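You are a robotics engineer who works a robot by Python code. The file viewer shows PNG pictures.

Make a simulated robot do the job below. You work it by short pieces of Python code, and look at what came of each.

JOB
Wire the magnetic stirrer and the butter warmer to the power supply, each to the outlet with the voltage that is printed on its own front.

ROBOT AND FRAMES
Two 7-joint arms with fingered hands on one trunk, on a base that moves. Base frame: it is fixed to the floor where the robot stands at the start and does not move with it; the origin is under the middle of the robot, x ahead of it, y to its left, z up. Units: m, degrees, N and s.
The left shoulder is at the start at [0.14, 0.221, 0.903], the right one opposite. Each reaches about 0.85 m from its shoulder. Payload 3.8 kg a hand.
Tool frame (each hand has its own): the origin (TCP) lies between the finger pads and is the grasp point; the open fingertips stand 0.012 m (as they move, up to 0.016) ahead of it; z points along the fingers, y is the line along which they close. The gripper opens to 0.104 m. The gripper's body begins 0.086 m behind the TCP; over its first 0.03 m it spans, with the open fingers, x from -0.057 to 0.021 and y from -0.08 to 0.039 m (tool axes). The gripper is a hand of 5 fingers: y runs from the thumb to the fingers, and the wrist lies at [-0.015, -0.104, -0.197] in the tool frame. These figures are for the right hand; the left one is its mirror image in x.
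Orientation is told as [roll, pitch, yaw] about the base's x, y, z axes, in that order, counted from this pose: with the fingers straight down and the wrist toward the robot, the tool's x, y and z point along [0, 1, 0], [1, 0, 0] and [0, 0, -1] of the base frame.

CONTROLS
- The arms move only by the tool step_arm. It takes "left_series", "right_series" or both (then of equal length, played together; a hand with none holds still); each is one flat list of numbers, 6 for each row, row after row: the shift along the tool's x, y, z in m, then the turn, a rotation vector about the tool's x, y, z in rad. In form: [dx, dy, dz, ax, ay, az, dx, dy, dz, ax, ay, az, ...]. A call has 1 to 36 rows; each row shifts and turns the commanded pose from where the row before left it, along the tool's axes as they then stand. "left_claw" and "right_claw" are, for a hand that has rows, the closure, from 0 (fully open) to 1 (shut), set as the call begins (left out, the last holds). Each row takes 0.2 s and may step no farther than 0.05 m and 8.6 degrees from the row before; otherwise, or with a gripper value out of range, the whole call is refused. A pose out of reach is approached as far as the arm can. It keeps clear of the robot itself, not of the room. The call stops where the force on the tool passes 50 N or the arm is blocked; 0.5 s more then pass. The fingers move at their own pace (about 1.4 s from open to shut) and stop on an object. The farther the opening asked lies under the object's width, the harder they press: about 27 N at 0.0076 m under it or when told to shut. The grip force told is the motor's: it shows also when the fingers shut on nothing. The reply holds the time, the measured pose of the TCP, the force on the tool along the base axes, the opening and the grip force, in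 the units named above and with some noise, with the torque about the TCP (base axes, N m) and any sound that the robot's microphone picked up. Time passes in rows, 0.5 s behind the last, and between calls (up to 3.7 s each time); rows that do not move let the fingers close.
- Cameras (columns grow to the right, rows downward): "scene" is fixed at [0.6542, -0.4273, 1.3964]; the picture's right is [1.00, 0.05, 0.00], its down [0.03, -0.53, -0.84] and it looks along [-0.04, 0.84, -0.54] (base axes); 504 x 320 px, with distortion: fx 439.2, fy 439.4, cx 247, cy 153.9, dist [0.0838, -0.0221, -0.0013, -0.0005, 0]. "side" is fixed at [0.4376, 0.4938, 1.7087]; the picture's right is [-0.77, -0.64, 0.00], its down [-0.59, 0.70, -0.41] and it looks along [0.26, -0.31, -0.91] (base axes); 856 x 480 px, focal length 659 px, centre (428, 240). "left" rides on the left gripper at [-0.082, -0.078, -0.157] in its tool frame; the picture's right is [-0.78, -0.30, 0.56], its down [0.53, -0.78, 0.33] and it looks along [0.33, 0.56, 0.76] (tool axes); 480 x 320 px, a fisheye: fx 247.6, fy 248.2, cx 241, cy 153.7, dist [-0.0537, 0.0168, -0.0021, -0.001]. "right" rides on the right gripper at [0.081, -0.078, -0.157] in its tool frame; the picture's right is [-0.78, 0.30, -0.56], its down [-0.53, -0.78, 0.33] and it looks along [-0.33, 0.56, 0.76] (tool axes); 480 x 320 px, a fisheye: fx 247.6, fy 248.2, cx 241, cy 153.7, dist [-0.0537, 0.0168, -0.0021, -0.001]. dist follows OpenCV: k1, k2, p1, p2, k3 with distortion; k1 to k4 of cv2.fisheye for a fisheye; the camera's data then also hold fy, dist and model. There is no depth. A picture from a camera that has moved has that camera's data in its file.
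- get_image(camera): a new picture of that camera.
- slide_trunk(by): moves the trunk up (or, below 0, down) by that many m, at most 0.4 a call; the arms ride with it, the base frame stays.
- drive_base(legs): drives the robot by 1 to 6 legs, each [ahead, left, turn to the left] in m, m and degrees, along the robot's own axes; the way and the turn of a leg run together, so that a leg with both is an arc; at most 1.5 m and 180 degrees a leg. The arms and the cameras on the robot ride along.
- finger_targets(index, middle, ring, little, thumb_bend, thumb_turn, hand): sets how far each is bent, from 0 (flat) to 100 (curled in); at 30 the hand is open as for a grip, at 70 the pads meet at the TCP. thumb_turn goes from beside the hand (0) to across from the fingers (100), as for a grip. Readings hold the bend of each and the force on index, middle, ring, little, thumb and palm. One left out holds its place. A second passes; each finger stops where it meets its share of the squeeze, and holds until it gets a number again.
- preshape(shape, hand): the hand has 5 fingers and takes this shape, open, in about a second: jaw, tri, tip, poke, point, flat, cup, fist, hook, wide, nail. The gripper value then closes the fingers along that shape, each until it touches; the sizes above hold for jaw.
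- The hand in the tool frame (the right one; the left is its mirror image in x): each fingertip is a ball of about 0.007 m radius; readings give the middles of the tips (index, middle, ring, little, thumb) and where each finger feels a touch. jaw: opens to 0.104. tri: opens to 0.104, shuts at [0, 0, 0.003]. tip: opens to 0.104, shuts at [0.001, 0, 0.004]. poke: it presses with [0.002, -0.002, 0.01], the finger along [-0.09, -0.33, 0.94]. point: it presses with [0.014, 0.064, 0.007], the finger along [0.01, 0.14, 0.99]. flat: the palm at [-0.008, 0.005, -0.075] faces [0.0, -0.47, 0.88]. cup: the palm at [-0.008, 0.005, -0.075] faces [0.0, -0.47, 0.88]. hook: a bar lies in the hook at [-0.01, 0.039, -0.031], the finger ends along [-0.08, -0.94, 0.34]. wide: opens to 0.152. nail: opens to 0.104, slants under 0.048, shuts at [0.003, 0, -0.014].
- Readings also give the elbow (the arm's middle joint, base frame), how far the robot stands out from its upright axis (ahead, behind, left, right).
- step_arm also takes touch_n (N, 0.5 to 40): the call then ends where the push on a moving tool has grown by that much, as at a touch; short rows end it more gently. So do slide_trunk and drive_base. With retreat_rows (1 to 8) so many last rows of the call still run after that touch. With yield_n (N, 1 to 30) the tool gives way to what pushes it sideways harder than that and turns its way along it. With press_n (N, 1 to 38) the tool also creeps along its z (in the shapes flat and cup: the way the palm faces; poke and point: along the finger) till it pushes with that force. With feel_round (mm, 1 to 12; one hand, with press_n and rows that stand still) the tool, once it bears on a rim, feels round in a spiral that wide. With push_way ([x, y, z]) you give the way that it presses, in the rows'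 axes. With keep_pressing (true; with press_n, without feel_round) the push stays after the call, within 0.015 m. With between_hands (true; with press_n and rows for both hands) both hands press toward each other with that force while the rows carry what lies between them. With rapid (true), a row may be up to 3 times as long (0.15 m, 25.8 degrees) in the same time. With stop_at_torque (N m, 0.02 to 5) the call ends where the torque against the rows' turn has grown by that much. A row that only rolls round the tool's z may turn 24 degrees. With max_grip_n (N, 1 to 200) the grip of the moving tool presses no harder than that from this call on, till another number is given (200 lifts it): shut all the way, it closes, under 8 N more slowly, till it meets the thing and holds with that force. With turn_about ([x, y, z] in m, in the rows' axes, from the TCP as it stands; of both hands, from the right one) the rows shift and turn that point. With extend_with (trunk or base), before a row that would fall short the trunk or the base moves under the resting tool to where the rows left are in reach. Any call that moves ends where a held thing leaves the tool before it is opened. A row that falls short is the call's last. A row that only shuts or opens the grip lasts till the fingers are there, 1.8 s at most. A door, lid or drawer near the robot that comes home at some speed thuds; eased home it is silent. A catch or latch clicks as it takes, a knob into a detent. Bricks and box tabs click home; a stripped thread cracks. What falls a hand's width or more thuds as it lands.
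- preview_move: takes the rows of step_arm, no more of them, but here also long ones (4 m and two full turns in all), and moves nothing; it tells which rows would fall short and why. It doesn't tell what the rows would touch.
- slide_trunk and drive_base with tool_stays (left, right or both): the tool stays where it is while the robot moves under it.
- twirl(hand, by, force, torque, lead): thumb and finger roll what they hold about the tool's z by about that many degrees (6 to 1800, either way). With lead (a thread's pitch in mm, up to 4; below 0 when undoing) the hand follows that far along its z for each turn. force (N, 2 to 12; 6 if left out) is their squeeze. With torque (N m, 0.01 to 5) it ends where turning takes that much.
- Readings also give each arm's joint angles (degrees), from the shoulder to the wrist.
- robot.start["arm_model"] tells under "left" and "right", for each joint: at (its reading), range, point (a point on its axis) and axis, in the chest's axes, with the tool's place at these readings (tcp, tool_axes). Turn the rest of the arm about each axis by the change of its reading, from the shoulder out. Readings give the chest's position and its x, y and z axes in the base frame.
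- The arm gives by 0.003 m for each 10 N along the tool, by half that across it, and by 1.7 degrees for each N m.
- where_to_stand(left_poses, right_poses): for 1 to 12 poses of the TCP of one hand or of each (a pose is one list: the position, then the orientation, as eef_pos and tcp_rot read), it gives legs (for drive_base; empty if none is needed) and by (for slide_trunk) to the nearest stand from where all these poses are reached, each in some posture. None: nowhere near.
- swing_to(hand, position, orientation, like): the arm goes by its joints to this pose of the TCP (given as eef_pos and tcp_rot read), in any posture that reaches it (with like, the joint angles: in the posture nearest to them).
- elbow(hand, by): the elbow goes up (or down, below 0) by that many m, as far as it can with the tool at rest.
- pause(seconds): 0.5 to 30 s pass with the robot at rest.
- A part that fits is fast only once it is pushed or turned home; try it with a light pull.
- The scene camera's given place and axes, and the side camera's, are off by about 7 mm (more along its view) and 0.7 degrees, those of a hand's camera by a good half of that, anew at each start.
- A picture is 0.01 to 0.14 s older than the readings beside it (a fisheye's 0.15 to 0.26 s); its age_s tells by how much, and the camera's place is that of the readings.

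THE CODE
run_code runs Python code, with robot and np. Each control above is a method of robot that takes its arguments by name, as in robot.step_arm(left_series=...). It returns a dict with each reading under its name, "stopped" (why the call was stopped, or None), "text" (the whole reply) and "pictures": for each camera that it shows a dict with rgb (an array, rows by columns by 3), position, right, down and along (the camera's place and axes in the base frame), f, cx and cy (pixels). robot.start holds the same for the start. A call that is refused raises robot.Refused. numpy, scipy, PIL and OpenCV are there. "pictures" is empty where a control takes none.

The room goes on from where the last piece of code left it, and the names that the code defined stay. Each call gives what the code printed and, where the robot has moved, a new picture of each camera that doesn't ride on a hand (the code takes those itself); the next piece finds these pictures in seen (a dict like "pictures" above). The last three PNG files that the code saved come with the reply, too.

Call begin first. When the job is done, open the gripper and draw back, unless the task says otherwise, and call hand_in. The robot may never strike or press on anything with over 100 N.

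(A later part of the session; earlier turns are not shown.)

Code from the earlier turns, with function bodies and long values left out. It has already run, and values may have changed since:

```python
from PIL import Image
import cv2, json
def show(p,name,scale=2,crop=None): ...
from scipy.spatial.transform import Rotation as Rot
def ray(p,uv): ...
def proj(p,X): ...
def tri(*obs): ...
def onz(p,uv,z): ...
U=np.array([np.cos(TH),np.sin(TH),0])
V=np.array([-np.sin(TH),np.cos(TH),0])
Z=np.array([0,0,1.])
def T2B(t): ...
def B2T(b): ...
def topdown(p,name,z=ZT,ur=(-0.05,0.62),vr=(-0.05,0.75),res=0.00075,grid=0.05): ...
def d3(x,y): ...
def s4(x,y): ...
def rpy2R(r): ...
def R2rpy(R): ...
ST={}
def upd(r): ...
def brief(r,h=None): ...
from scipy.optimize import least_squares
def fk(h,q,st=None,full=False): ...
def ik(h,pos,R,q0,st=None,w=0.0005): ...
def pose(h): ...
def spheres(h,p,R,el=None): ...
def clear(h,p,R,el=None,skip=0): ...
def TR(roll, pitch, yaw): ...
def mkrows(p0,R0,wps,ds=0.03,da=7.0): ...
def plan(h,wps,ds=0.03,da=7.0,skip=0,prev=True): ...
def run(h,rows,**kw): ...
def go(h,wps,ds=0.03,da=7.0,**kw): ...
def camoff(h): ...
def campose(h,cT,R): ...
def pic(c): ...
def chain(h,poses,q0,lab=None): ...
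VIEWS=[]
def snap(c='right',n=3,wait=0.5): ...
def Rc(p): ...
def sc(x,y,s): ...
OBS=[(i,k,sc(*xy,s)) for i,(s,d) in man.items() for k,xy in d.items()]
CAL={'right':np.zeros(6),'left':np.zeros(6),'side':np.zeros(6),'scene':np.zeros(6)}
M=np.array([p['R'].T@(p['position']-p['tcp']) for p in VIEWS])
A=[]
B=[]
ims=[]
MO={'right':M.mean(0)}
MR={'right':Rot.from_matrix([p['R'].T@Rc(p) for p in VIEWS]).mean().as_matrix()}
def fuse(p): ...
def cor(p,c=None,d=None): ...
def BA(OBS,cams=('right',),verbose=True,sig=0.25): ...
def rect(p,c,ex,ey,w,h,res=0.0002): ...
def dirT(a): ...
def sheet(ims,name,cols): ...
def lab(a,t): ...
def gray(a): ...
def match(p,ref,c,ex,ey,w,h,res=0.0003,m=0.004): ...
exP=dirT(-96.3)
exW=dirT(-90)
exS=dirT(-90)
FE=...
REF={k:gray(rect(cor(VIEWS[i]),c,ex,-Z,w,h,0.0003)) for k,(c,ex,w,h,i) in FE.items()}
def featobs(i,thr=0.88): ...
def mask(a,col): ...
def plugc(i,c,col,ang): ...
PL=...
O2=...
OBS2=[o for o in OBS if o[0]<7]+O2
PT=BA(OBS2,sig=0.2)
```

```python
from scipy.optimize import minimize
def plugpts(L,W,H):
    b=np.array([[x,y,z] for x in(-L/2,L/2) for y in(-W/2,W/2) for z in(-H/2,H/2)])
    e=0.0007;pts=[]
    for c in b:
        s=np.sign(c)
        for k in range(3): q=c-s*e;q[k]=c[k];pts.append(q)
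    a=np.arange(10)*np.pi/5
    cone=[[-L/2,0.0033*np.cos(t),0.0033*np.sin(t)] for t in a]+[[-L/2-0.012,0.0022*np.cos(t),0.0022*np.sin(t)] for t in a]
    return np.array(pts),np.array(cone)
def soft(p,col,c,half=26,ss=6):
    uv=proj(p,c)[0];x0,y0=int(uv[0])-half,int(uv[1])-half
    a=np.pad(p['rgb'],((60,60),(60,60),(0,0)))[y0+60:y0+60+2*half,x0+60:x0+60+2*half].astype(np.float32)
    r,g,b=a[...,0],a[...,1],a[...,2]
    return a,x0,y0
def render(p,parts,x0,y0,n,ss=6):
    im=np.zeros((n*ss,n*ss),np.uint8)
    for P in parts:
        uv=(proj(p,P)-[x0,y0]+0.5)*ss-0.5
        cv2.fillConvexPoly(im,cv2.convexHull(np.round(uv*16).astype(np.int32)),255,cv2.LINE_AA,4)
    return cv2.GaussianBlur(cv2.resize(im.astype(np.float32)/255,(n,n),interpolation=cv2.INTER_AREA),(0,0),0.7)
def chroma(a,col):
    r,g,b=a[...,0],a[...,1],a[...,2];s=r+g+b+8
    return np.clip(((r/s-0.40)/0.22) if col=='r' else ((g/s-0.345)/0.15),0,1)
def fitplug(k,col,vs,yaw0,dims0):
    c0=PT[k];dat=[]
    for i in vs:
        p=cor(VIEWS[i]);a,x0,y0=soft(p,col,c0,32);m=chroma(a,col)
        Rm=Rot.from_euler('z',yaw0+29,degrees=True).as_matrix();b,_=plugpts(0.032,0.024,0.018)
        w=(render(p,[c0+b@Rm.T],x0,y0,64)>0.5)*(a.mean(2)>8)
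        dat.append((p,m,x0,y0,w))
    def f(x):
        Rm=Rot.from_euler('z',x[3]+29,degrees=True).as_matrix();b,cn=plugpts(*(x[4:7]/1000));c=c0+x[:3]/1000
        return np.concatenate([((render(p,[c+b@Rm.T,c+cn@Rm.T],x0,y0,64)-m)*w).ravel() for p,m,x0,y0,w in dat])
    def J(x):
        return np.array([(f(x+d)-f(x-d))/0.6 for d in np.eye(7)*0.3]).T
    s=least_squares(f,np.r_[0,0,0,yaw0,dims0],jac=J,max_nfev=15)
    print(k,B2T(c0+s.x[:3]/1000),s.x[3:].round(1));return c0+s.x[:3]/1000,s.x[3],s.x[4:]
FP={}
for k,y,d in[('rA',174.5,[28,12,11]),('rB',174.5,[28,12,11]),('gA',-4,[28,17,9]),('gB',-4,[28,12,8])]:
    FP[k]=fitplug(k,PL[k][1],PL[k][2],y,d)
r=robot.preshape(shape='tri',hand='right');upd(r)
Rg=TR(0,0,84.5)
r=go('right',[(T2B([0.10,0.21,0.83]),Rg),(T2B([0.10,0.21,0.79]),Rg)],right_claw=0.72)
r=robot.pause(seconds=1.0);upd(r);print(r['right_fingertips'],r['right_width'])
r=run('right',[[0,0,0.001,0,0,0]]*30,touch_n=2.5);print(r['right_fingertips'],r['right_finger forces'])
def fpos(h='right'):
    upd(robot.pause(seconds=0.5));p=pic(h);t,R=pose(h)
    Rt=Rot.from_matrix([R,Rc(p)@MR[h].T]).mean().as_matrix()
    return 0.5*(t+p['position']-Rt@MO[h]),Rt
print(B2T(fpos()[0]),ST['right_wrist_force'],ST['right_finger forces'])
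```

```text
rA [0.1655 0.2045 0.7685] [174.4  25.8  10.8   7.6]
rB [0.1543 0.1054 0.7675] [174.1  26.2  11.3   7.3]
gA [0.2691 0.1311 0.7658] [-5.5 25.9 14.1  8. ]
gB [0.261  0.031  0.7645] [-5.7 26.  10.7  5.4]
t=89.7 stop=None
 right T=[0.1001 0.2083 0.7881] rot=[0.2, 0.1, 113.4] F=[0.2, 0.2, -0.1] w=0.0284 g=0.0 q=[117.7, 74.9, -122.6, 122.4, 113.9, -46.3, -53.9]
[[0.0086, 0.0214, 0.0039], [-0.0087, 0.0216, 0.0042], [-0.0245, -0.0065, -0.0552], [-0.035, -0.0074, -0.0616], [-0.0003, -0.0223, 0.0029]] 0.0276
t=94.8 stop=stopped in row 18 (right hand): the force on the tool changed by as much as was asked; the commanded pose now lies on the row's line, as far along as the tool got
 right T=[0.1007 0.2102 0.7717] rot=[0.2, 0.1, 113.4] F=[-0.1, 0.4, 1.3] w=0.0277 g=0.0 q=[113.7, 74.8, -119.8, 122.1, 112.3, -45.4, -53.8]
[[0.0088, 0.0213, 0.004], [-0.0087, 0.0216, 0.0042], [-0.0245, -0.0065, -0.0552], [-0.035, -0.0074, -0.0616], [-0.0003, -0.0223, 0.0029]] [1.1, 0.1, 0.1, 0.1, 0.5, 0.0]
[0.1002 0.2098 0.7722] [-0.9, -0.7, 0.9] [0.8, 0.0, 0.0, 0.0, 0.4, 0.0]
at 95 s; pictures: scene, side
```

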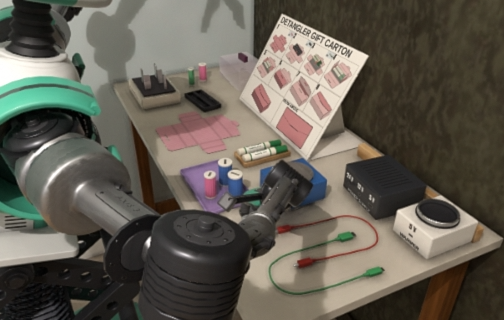

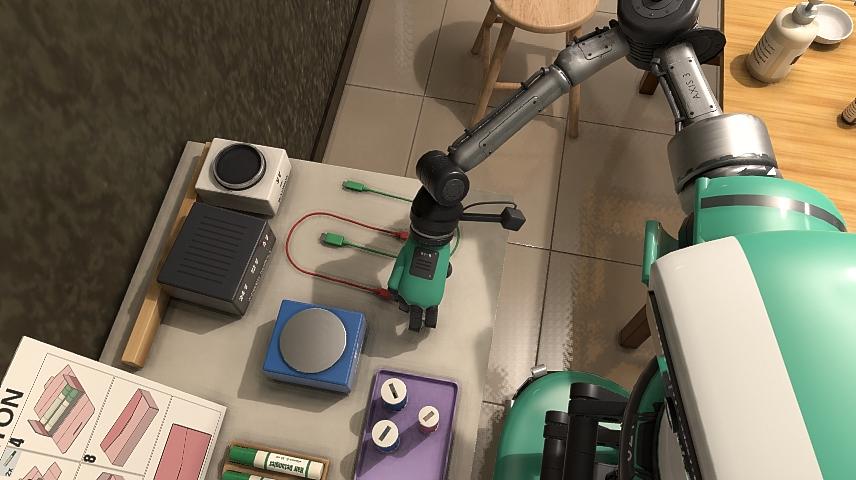

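```python
ZT=0.7605
def gof(h,wps,ds=0.03,da=7.0,**kw):
    p0,R0=fpos(h);rows,_=mkrows(p0,R0,wps,ds,da);return run(h,rows,**kw)
def snapf(c='right',n=2): return fuse(snap(c,n))
Rg=TR(0,0,84.4)
g=FP['rA'][0]-Rg[:,0]*0.0025;g[2]=0.7727
r=gof('right',[(T2B([0.10,0.21,0.80]),Rg),(g+Z*0.027,Rg)])
r=gof('right',[(g+Z*0.004,Rg)],ds=0.004,touch_n=3)
p=snapf();print(B2T(p['tcpf']),B2T(g),R2rpy(p['Rf']))
def overlay(p,name,pts=None,crop=(180,130,300,230),s=8):
    q=cor(p);im=Image.fromarray(p['rgb']).crop(crop);im=np.array(im.resize((im.width*s,im.height*s),Image.LANCZOS))
    im=(255*(im/255.)**0.7).astype(np.uint8)
    if pts is not None:
        for uv in proj(q,pts): cv2.circle(im,(int((uv[0]+0.5-crop[0])*s),int((uv[1]+0.5-crop[1])*s)),3,(0,255,255),-1)
    if name: Image.fromarray(im).save(name)
    return im
def tips(p,h='right'): return p['tcpf']+np.array(ST[h+'_fingertips'])@p['Rf'].T
overlay(p,'a.png',np.vstack([tips(p),FP['rA'][0]]));
```

```text
t=97.7 stop=None
 right T=[0.1683 0.2036 0.7986] rot=[0.0, -0.3, 113.3] F=[-0.8, 0.2, -0.4] w=0.0289 g=0.1 q=[113.3, 65.7, -115.7, 107.4, 122.8, -49.8, -60.9]
t=99.9 stop=stopped in row 6 (right hand): the force on the tool changed by as much as was asked; the commanded pose now lies on the row's line, as far along as the tool got
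 right T=[0.1693 0.2031 0.7868] rot=[-0.2, -0.4, 113.3] F=[-0.1, -3.1, 0.7] w=0.0285 g=0.1 q=[111.7, 65.1, -116.0, 106.8, 122.6, -48.3, -62.0]
[0.1676 0.2027 0.7864] [0.168  0.2043 0.7727] [ -0.0276  -0.0779 113.453 ]
at 100 s; pictures: scene, side, a.png
```

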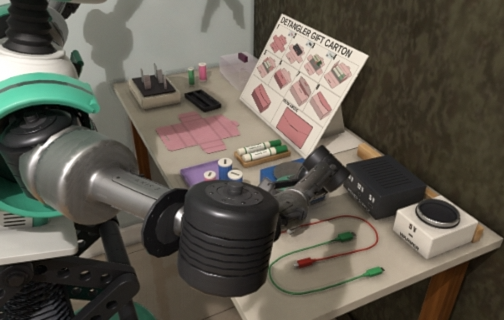

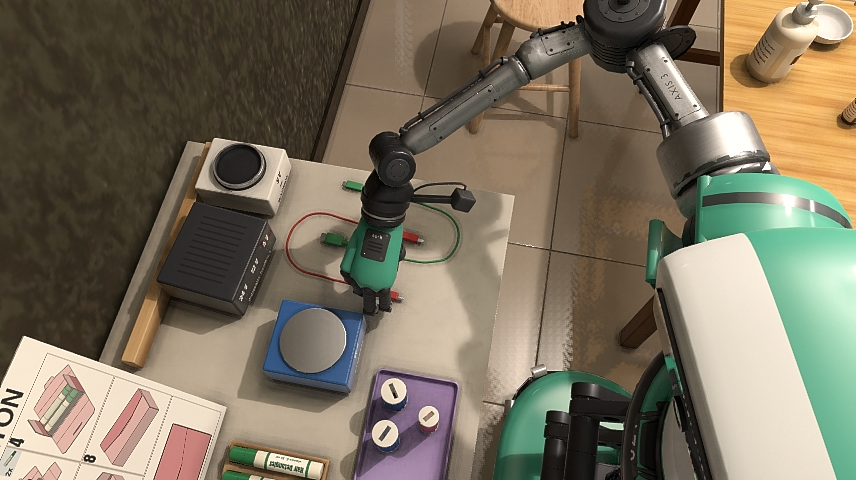

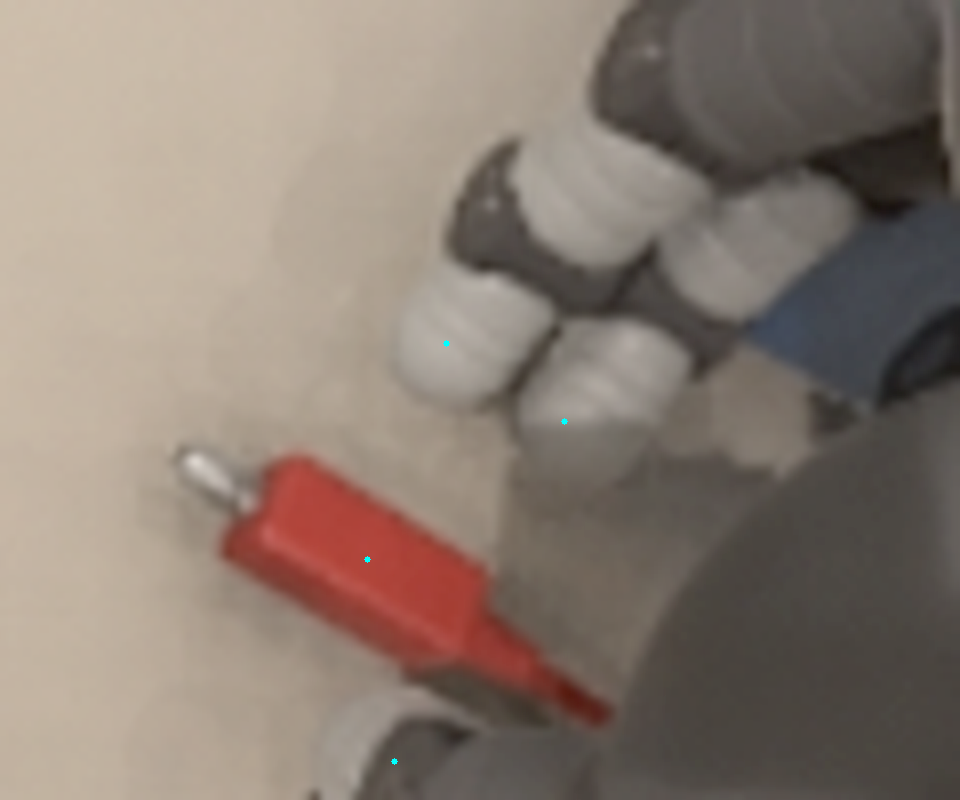

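```python
r=robot.pause(seconds=0.5);print(r['text'][r['text'].find('right_eef'):])
print([k for k in r.keys()])
show(p,'a.png',3)
sd=pic('side');show(sd,'b.png',6,(300,230,460,370))
sn=pic('scene');show(sn,'c.png',8,(230,150,350,250))
```

```text
right_eef_pos: [0.7038, 0.2739, 0.7869]
right_tcp_rot: [0.0, -0.1, 113.5]
right_wrist_force: [-2.0, -2.8, 1.3]
right_mean force: [-0.8, -2.62, 0.52]
right_torque: [0.12, -0.06, 0.13]
right_width: 0.029
right_grasp_force: 0.1
right_shape: tri
right_bend: [59.0, 59.0, 95.0, 96.0, 59.0, 100.0]
right_finger forces: [0.0, 3.9, 0.0, 0.1, 0.1, 0.0]
right_fingertips: [[0.0088, 0.0213, 0.004], [-0.0089, 0.0208, 0.0038], [-0.0245, -0.0065, -0.0552], [-0.035, -0.0074, -0.0616], [-0.0011, -0.0228, 0.0025]]
right_touch: [-, [-0.0151, 0.0531, -0.0316], -, -, -]
right_joint angles: [111.7, 65.0, -116.0, 106.8, 122.4, -48.5, -61.8]
right_elbow: [0.6225, -0.0964, 1.0863]
trunk travel left (down, up): [-0.166, 0.29]
robot x, y, heading: [0.2018, 0.2183, 28.2]
stands out: [0.535, 0.372, 0.554, 0.548]
chest position: [0.2328, 0.2315, 1.0873]
chest axes: [[0.8584, 0.4621, -0.2228], [-0.474, 0.8805, 0.0003], [0.1963, 0.1054, 0.9749]]
['stopped', 'text', 'clock', 'left_eef_pos', 'left_tcp_rot', 'left_wrist_force', 'left_mean force', 'left_torque', 'left_width', 'left_grasp_force', 'left_shape', 'left_bend', 'left_finger forces', 'left_fingertips', 'left_joint angles', 'left_elbow', 'right_eef_pos', 'right_tcp_rot', 'right_wrist_force', 'right_mean force', 'right_torque', 'right_width', 'right_grasp_force', 'right_shape', 'right_bend', 'right_finger forces', 'right_fingertips', 'right_touch', 'right_joint angles', 'right_elbow', 'trunk travel left (down, up)', 'robot x, y, heading', 'stands out', 'chest position', 'chest axes', 'pictures']
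at 101 s; pictures: scene, side, a.png, b.png, c.png
```

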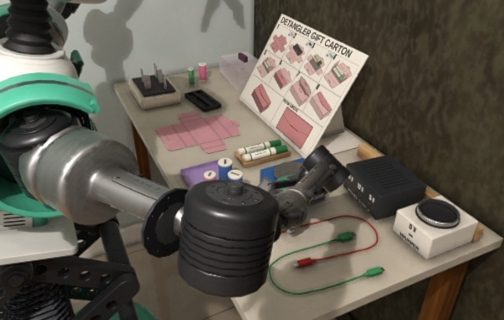

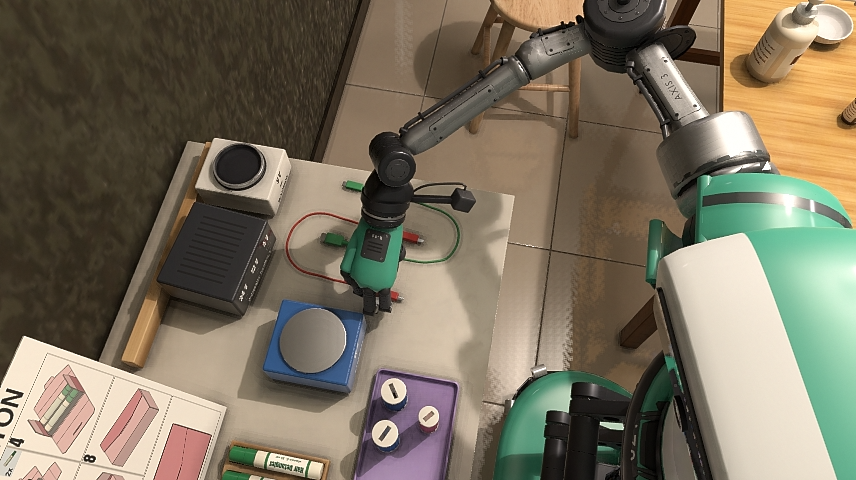

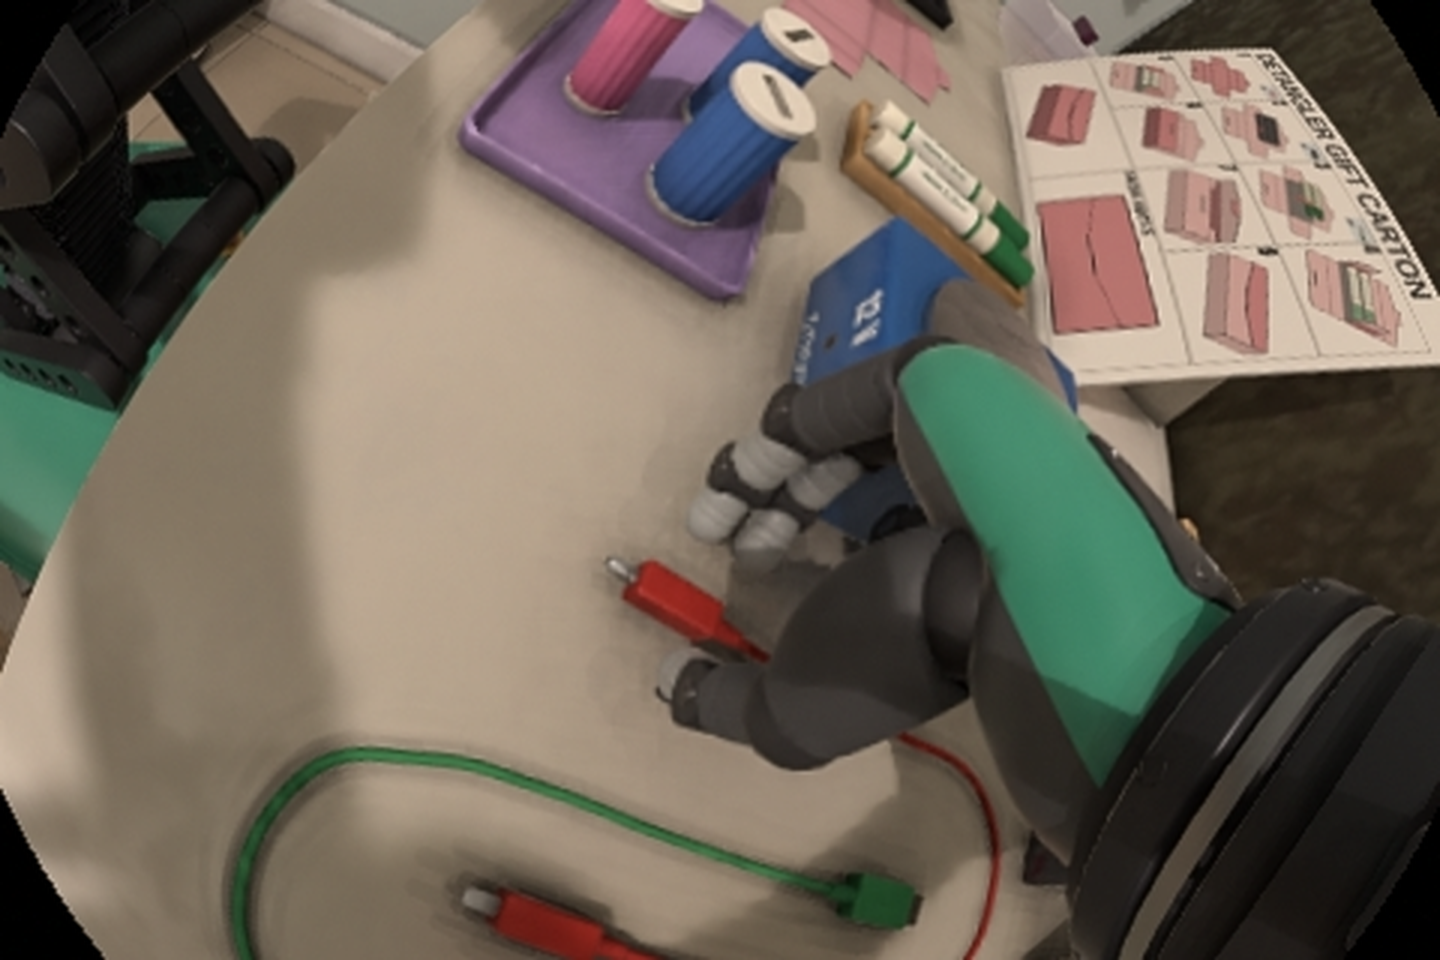

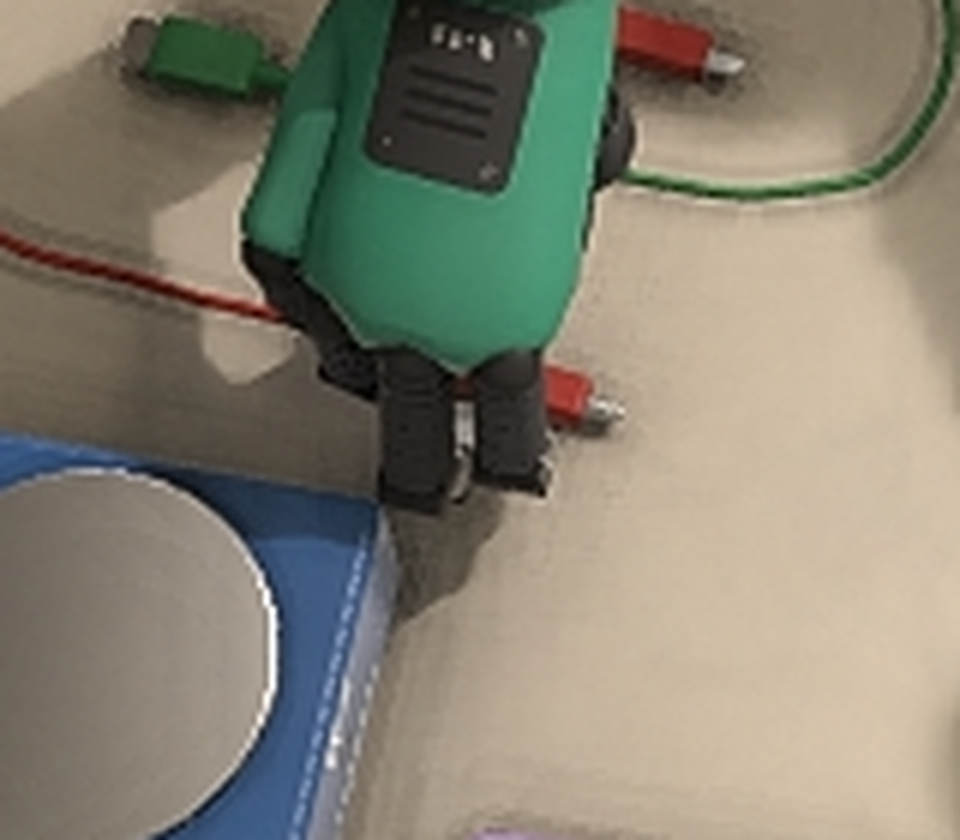

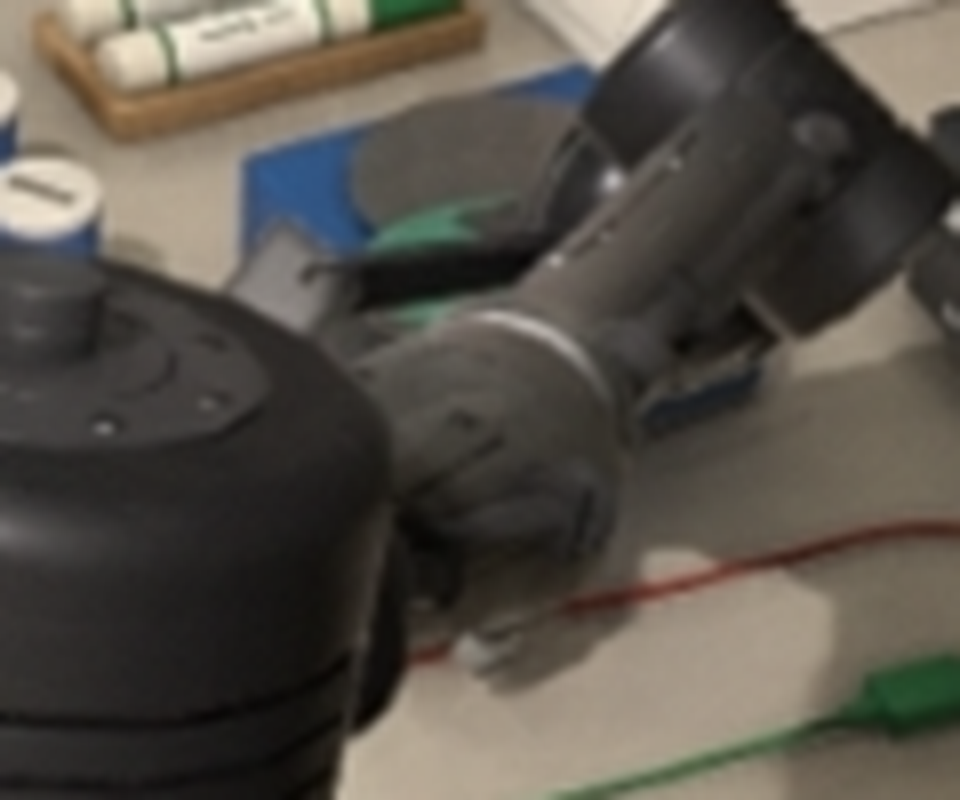

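```python
g2=g-Rg[:,1]*0.0045+Rg[:,0]*0.0005
r=gof('right',[(g2+Z*0.015,Rg)],right_claw=0.76)
r=gof('right',[(g2,Rg)],ds=0.002,touch_n=2.5)
print(r['right_finger forces'],r.get('right_touch'))
p=snapf();print(B2T(p['tcpf']),B2T(g2),R2rpy(p['Rf']),ST['right_mean force'],ST['right_finger forces'])
overlay(p,'a.png',np.vstack([tips(p),FP['rA'][0]]));
```

```text
t=102.1 stop=None
 right T=[0.1692 0.2013 0.7874] rot=[0.1, 0.0, 113.4] F=[0.2, 1.1, 0.5] w=0.0225 g=0.0 q=[111.9, 65.4, -115.9, 106.8, 122.4, -49.0, -61.8]
t=104.8 stop=None
 right T=[0.1673 0.2011 0.7728] rot=[0.1, 0.2, 113.4] F=[-0.5, 0.0, 0.6] w=0.0231 g=0.1 q=[108.1, 64.3, -115.5, 105.2, 121.9, -47.1, -63.3]
[0.0, 0.0, 0.1, 0.0, 0.0, 0.0] None
[0.1663 0.2003 0.7734] [0.1671 0.1998 0.7727] [ -0.0277   0.1867 113.4104] [0.11, 0.07, 0.26] [0.0, 0.0, 0.0, 0.0, 0.0, 0.0]
at 105 s; pictures: scene, side, a.png
```

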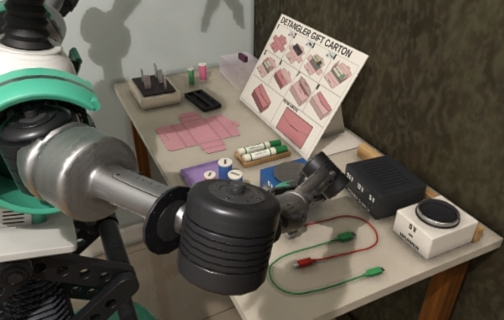

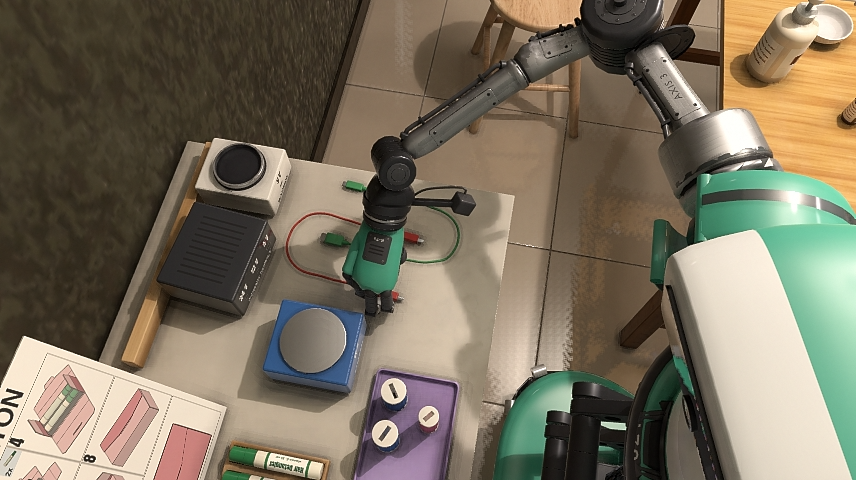

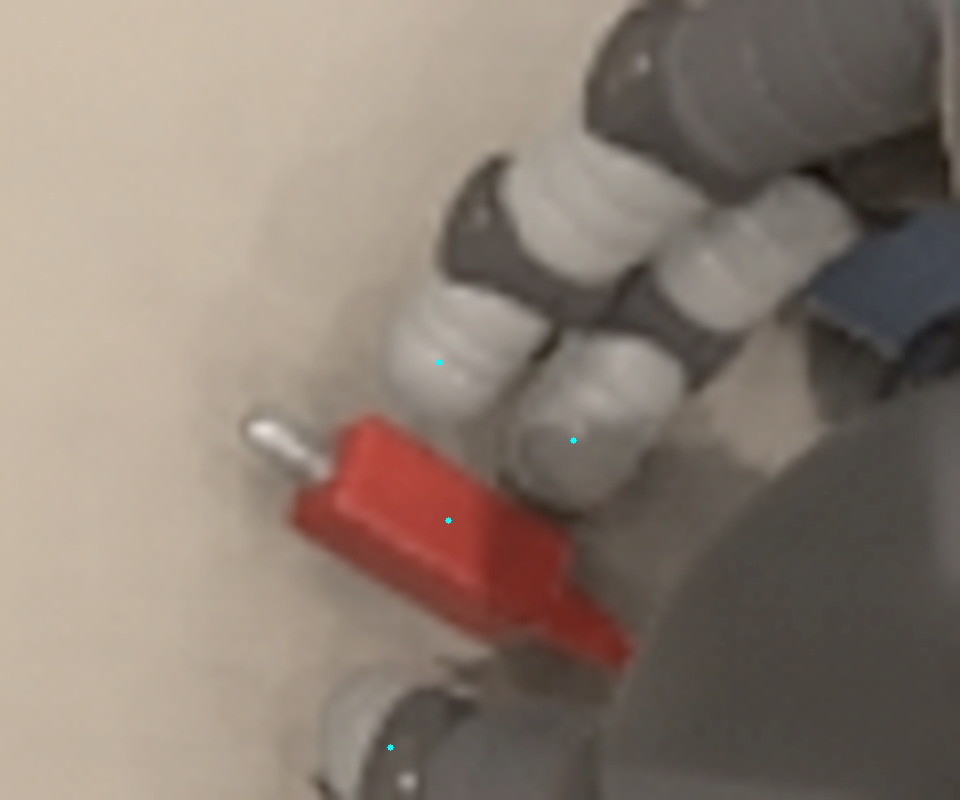

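```python
r=run('right',[[-0.0012,0,0.0007,0,0,0]])
r=run('right',[[0]*6]*6,right_claw=1.0,max_grip_n=6)
print(r['right_finger forces'],r.get('right_touch'),r['right_fingertips'])
p0=snapf()
r=run('right',[[0]*6]*4,right_claw=1.0,max_grip_n=22)
print(r['right_finger forces'],r.get('right_touch'),r['right_fingertips'])
p=snapf();print(B2T(p['tcpf']),ST['right_mean force'])
sheet([overlay(p0,None),overlay(p,None,tips(p))],'a.png',2)
```

```text
t=105.7 stop=None
 right T=[0.1672 0.2009 0.7717] rot=[0.0, 0.2, 113.4] F=[0.4, 0.6, 1.3] w=0.0231 g=0.0 q=[107.9, 64.2, -115.5, 105.1, 121.9, -47.0, -63.4]
t=107.9 stop=None
 right T=[0.1687 0.201  0.7726] rot=[0.0, 0.1, 113.4] F=[0.3, -0.2, 1.1] w=0.0055 g=5.9 q=[107.9, 64.1, -115.4, 104.9, 122.0, -47.0, -63.5]
[4.5, 3.0, 0.0, 0.0, 6.9, 0.0] [[0.0082, 0.0059, 0.0052], [-0.0092, 0.0065, 0.0039], None, None, [-0.0009, -0.0074, 0.0028]] [[0.0089, 0.0103, 0.0051], [-0.0083, 0.0108, 0.004], [-0.0248, -0.006, -0.0653], [-0.0354, -0.0072, -0.0697], [0.0, -0.0119, 0.003]]
t=109.3 stop=None
 right T=[0.1687 0.2009 0.7724] rot=[0.0, 0.2, 113.4] F=[0.3, 0.3, 0.0] w=0.0049 g=21.8 q=[107.9, 64.1, -115.4, 104.8, 122.0, -47.0, -63.5]
[11.3, 9.7, 0.0, 0.0, 20.8, 0.0] [[0.0092, 0.0053, 0.0041], [-0.0088, 0.0065, 0.0028], None, None, [-0.0003, -0.0062, 0.0035]] [[0.0091, 0.0087, 0.004], [-0.0083, 0.0108, 0.004], [-0.0248, -0.004, -0.065], [-0.0375, -0.0061, -0.0702], [0.0004, -0.0105, 0.0034]]
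[0.1672 0.2007 0.7721] [-0.13, -0.26, -0.08]
at 110 s; pictures: scene, side, a.png
```

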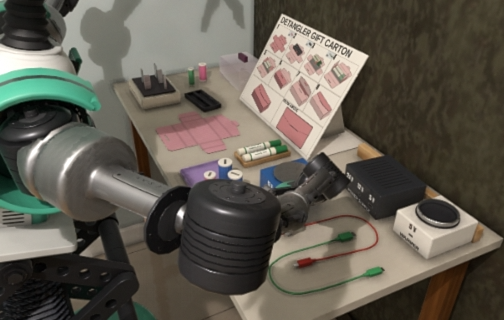

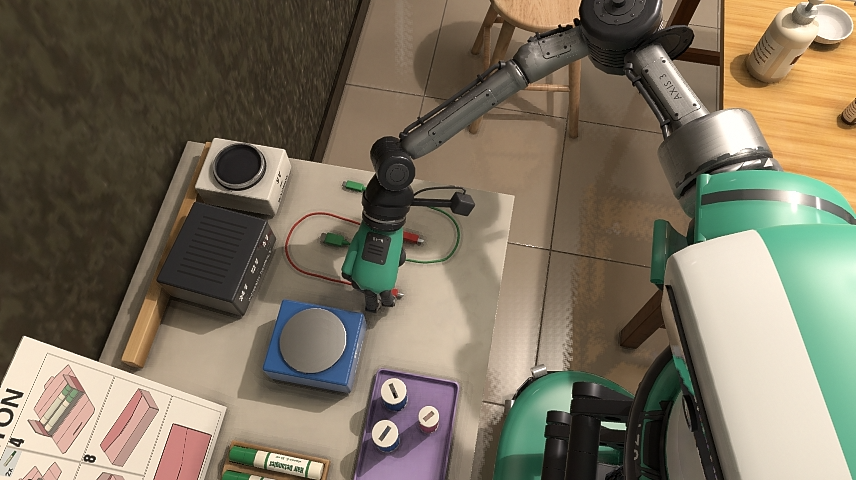

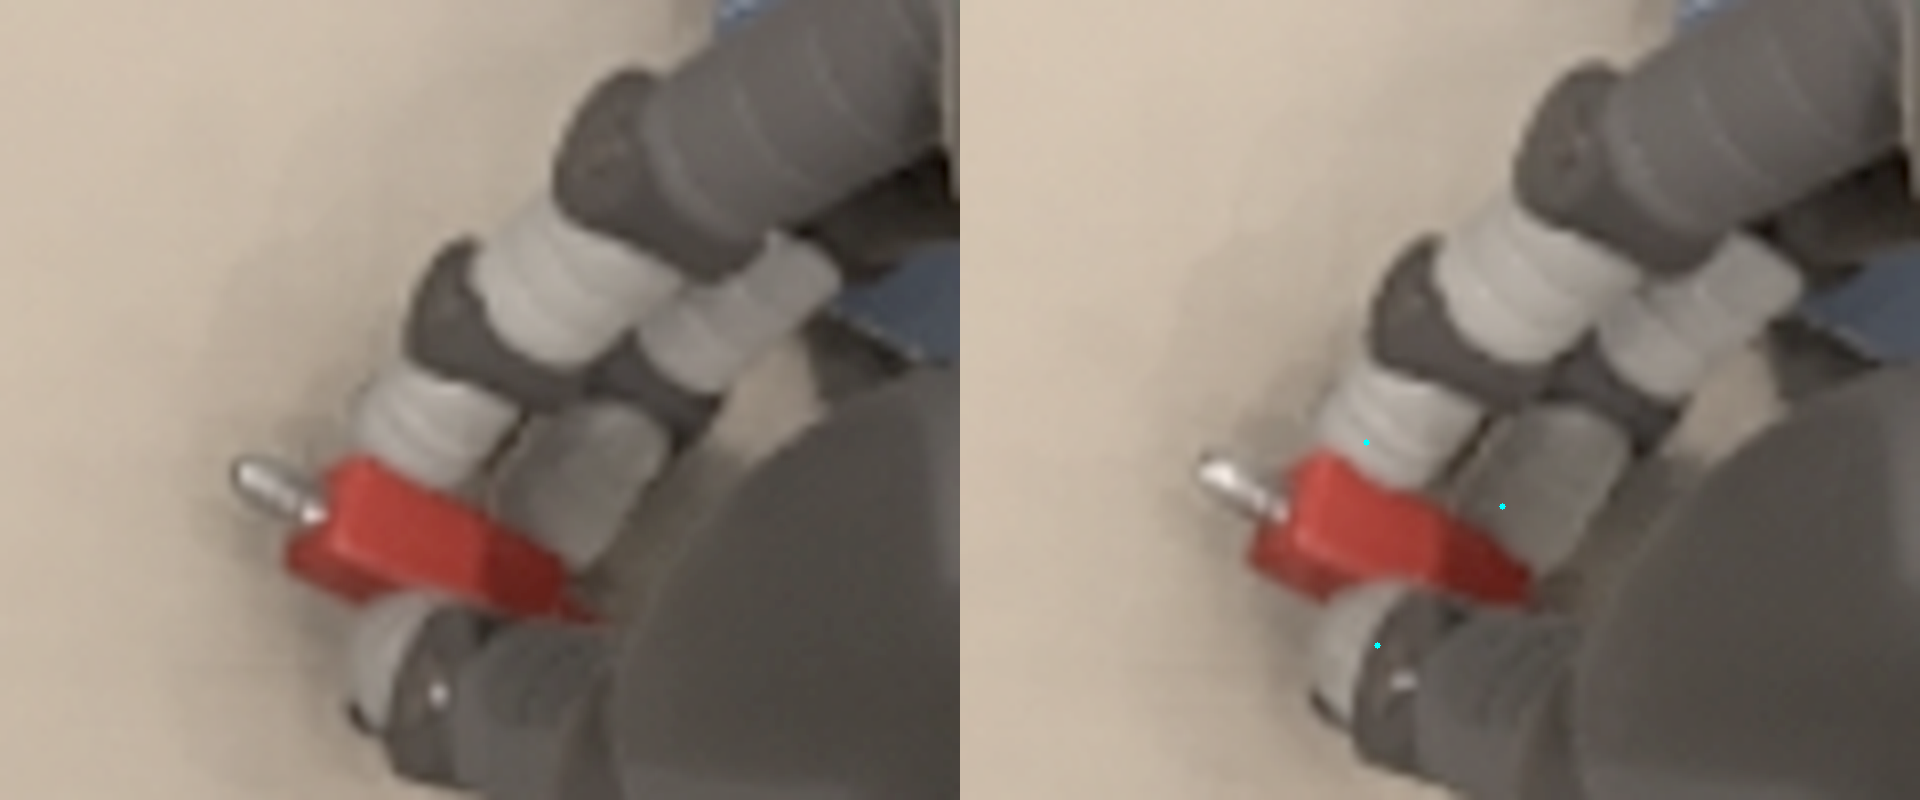

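```python
G0=p
t,R=pose('right')
r=go('right',[(t+Z*0.02-V*0.004,R)],ds=0.005)
r=go('right',[(T2B([0.19,0.19,0.865]),R)],ds=0.012)
print(r['right_finger forces'],r.get('right_touch'))
p=snapf();sheet([overlay(G0,None),overlay(p,None)],'a.png',2);show(p,'b.png',2)
rows=plan('right',[(T2B([0.23,0.19,0.875]),TR(0,0,0)),(T2B([0.27,0.20,0.875]),TR(0,0,-95.4))],da=5)
```

```text
t=111.2 stop=None
 right T=[0.1683 0.1962 0.7926] rot=[0.0, 0.2, 113.4] F=[0.0, -0.3, -0.1] w=0.0048 g=22.6 q=[109.6, 65.7, -114.1, 105.9, 122.0, -49.7, -62.3]
t=113.0 stop=None
 right T=[0.1904 0.1897 0.8651] rot=[0.0, 0.1, 113.4] F=[0.0, -0.3, -0.8] w=0.0048 g=22.3 q=[114.2, 64.9, -109.2, 102.4, 125.2, -58.9, -60.2]
[11.2, 9.6, 0.0, 0.0, 20.8, 0.1] [[0.0092, 0.0058, 0.0039], [-0.0092, 0.0066, 0.0033], None, None, [0.0006, -0.0053, 0.0036]]
rows 37 clear (np.float64(0.0713), 'stir', 0) ikerr 0.0 q [ 113.   25. -108.   80.   82. -109.  145.]
every row is in reach
right fingertips at the last pose, as now bent (base frame): [[0.805, 0.316, 0.872], [0.789, 0.307, 0.872], [0.769, 0.314, 0.941], [0.757, 0.31, 0.946], [0.789, 0.331, 0.873]]
at 114 s; pictures: scene, side, a.png, b.png
```

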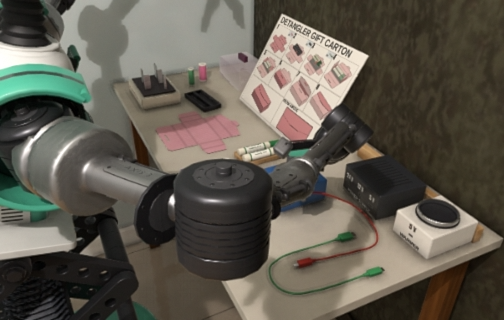

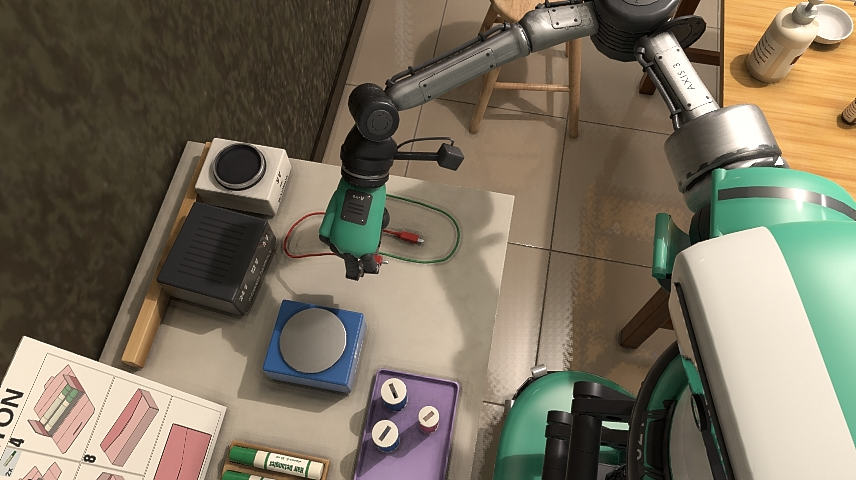

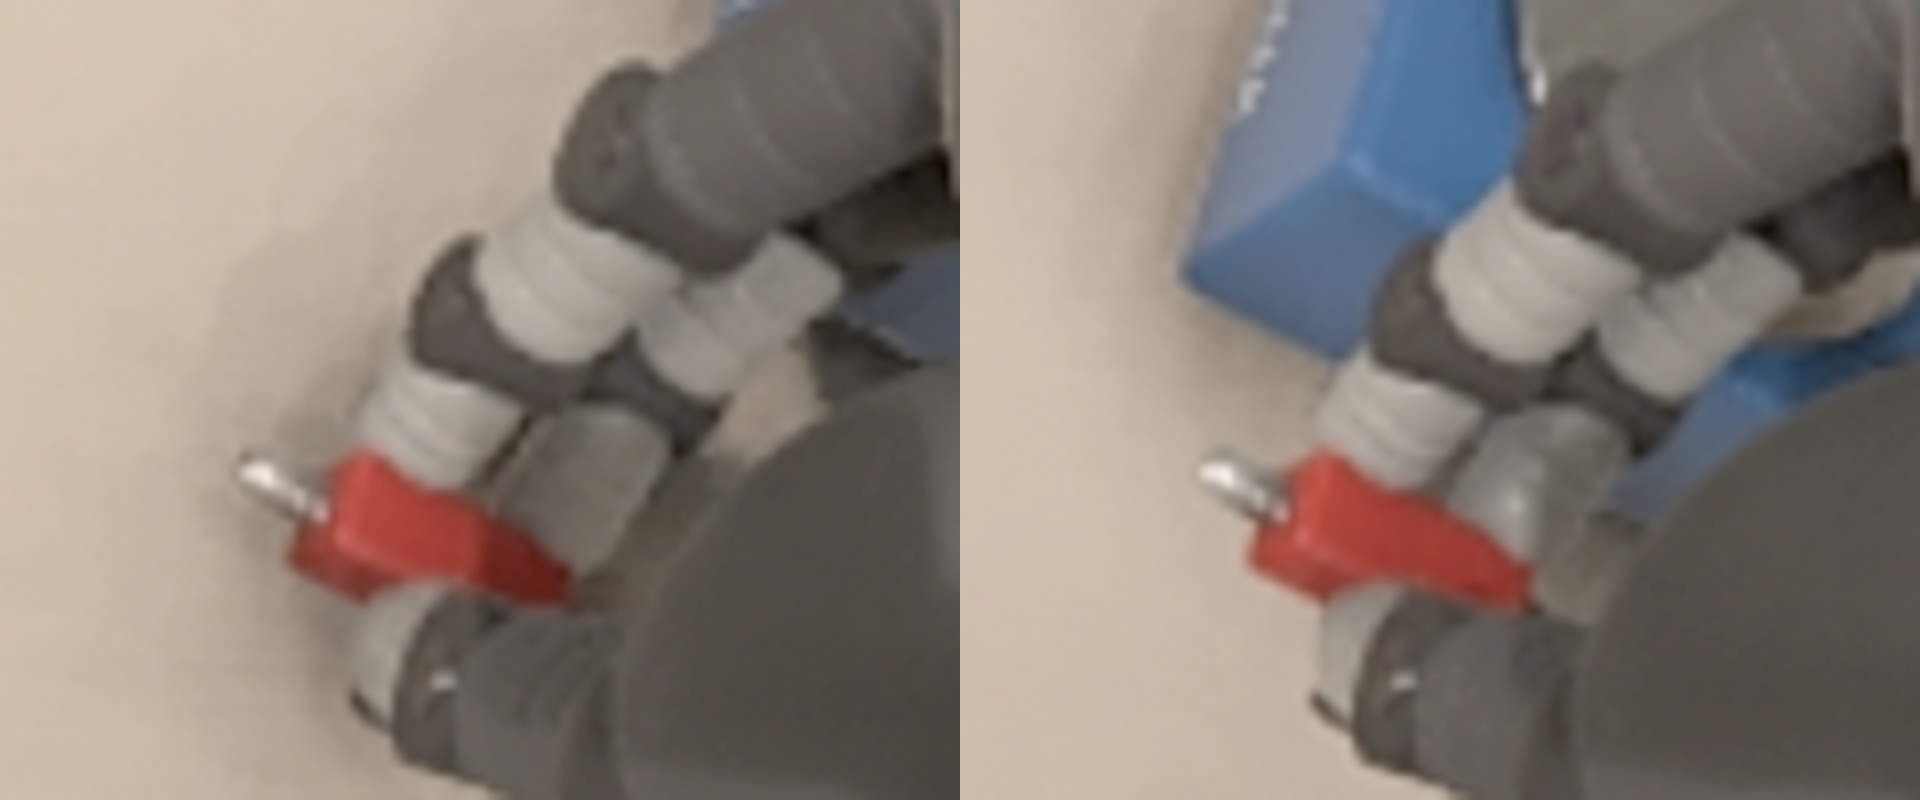

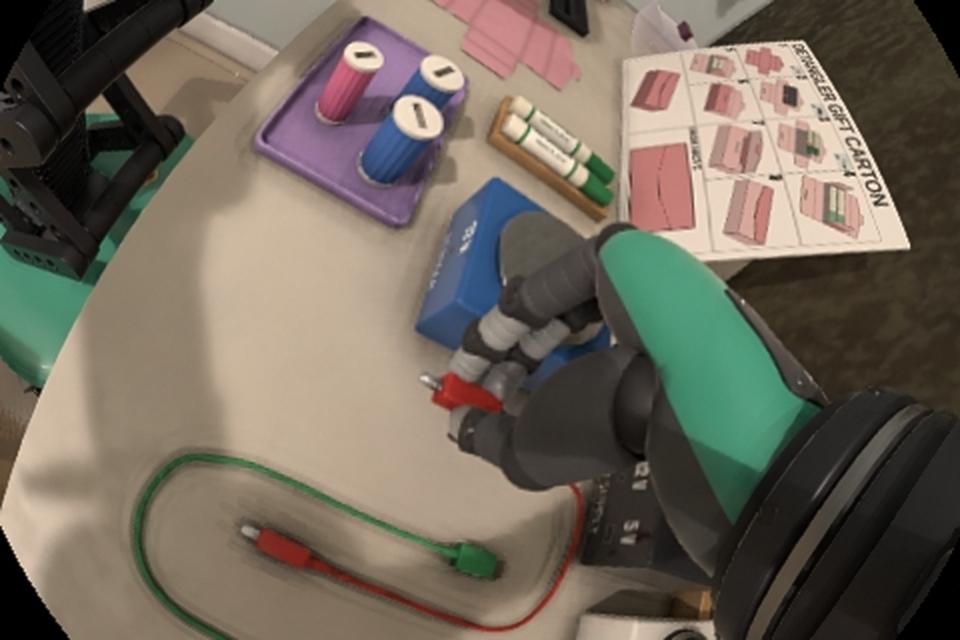

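```python
def fixed(c,n=3):
    ps=[pic(c) for i in range(n)];p=dict(ps[-1]);p['rgb']=np.mean([a['rgb'] for a in ps],0).round().astype(np.uint8);p['cam']=c;return p
def crop(p,X,half=16,s=12):
    uv=proj(cor(p),X)[0];x0,y0=int(uv[0])-half,int(uv[1])-half
    a=np.array(Image.fromarray(p['rgb']).crop((x0,y0,x0+2*half,y0+2*half)).resize((2*half*s,2*half*s),Image.BICUBIC))
    return lab(a,(x0,y0))
HS1=[]
for pT,y in[([0.20,0.19,0.87],45),([0.23,0.19,0.875],0),([0.25,0.195,0.875],-45),([0.27,0.20,0.875],-95.4)]:
    r=go('right',[(T2B(pT),TR(0,0,y))],da=5)
    if r['stopped']: break
    p=snapf();HS1.append((p,fixed('scene'),fixed('side')))
sheet([crop(h[j],h[0]['tcpf']+h[0]['Rf']@[0.015,0,0.005],20,10) for j in(1,2) for h in HS1],'a.png',4)
sheet([overlay(h[0],None,s=4) for h in HS1],'b.png',4)
```

```text
t=115.6 stop=None
 right T=[0.2009 0.1907 0.869 ] rot=[0.0, -0.1, 74.4] F=[-0.5, -0.2, 0.1] w=0.0058 g=21.9 q=[125.5, 71.0, -119.3, 117.2, 95.1, -43.2, -2.8]
t=118.6 stop=None
 right T=[0.2312 0.1897 0.8749] rot=[0.1, -0.1, 28.7] F=[0.0, 0.4, -0.7] w=0.0049 g=21.4 q=[125.4, 61.8, -118.6, 121.2, 60.4, -59.9, 68.9]
t=121.5 stop=None
 right T=[0.2487 0.1953 0.875 ] rot=[0.0, 0.0, -16.1] F=[-1.0, 0.2, -0.9] w=0.0042 g=21.5 q=[122.6, 42.9, -115.7, 110.1, 65.2, -87.3, 112.6]
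t=124.6 stop=None
 right T=[0.2708 0.1993 0.8751] rot=[-0.2, 0.0, -66.7] F=[-0.8, 1.1, -0.6] w=0.0042 g=21.8 q=[117.1, 23.7, -114.5, 79.7, 86.8, -106.0, 145.6]
at 125 s; pictures: scene, side, a.png, b.png
```

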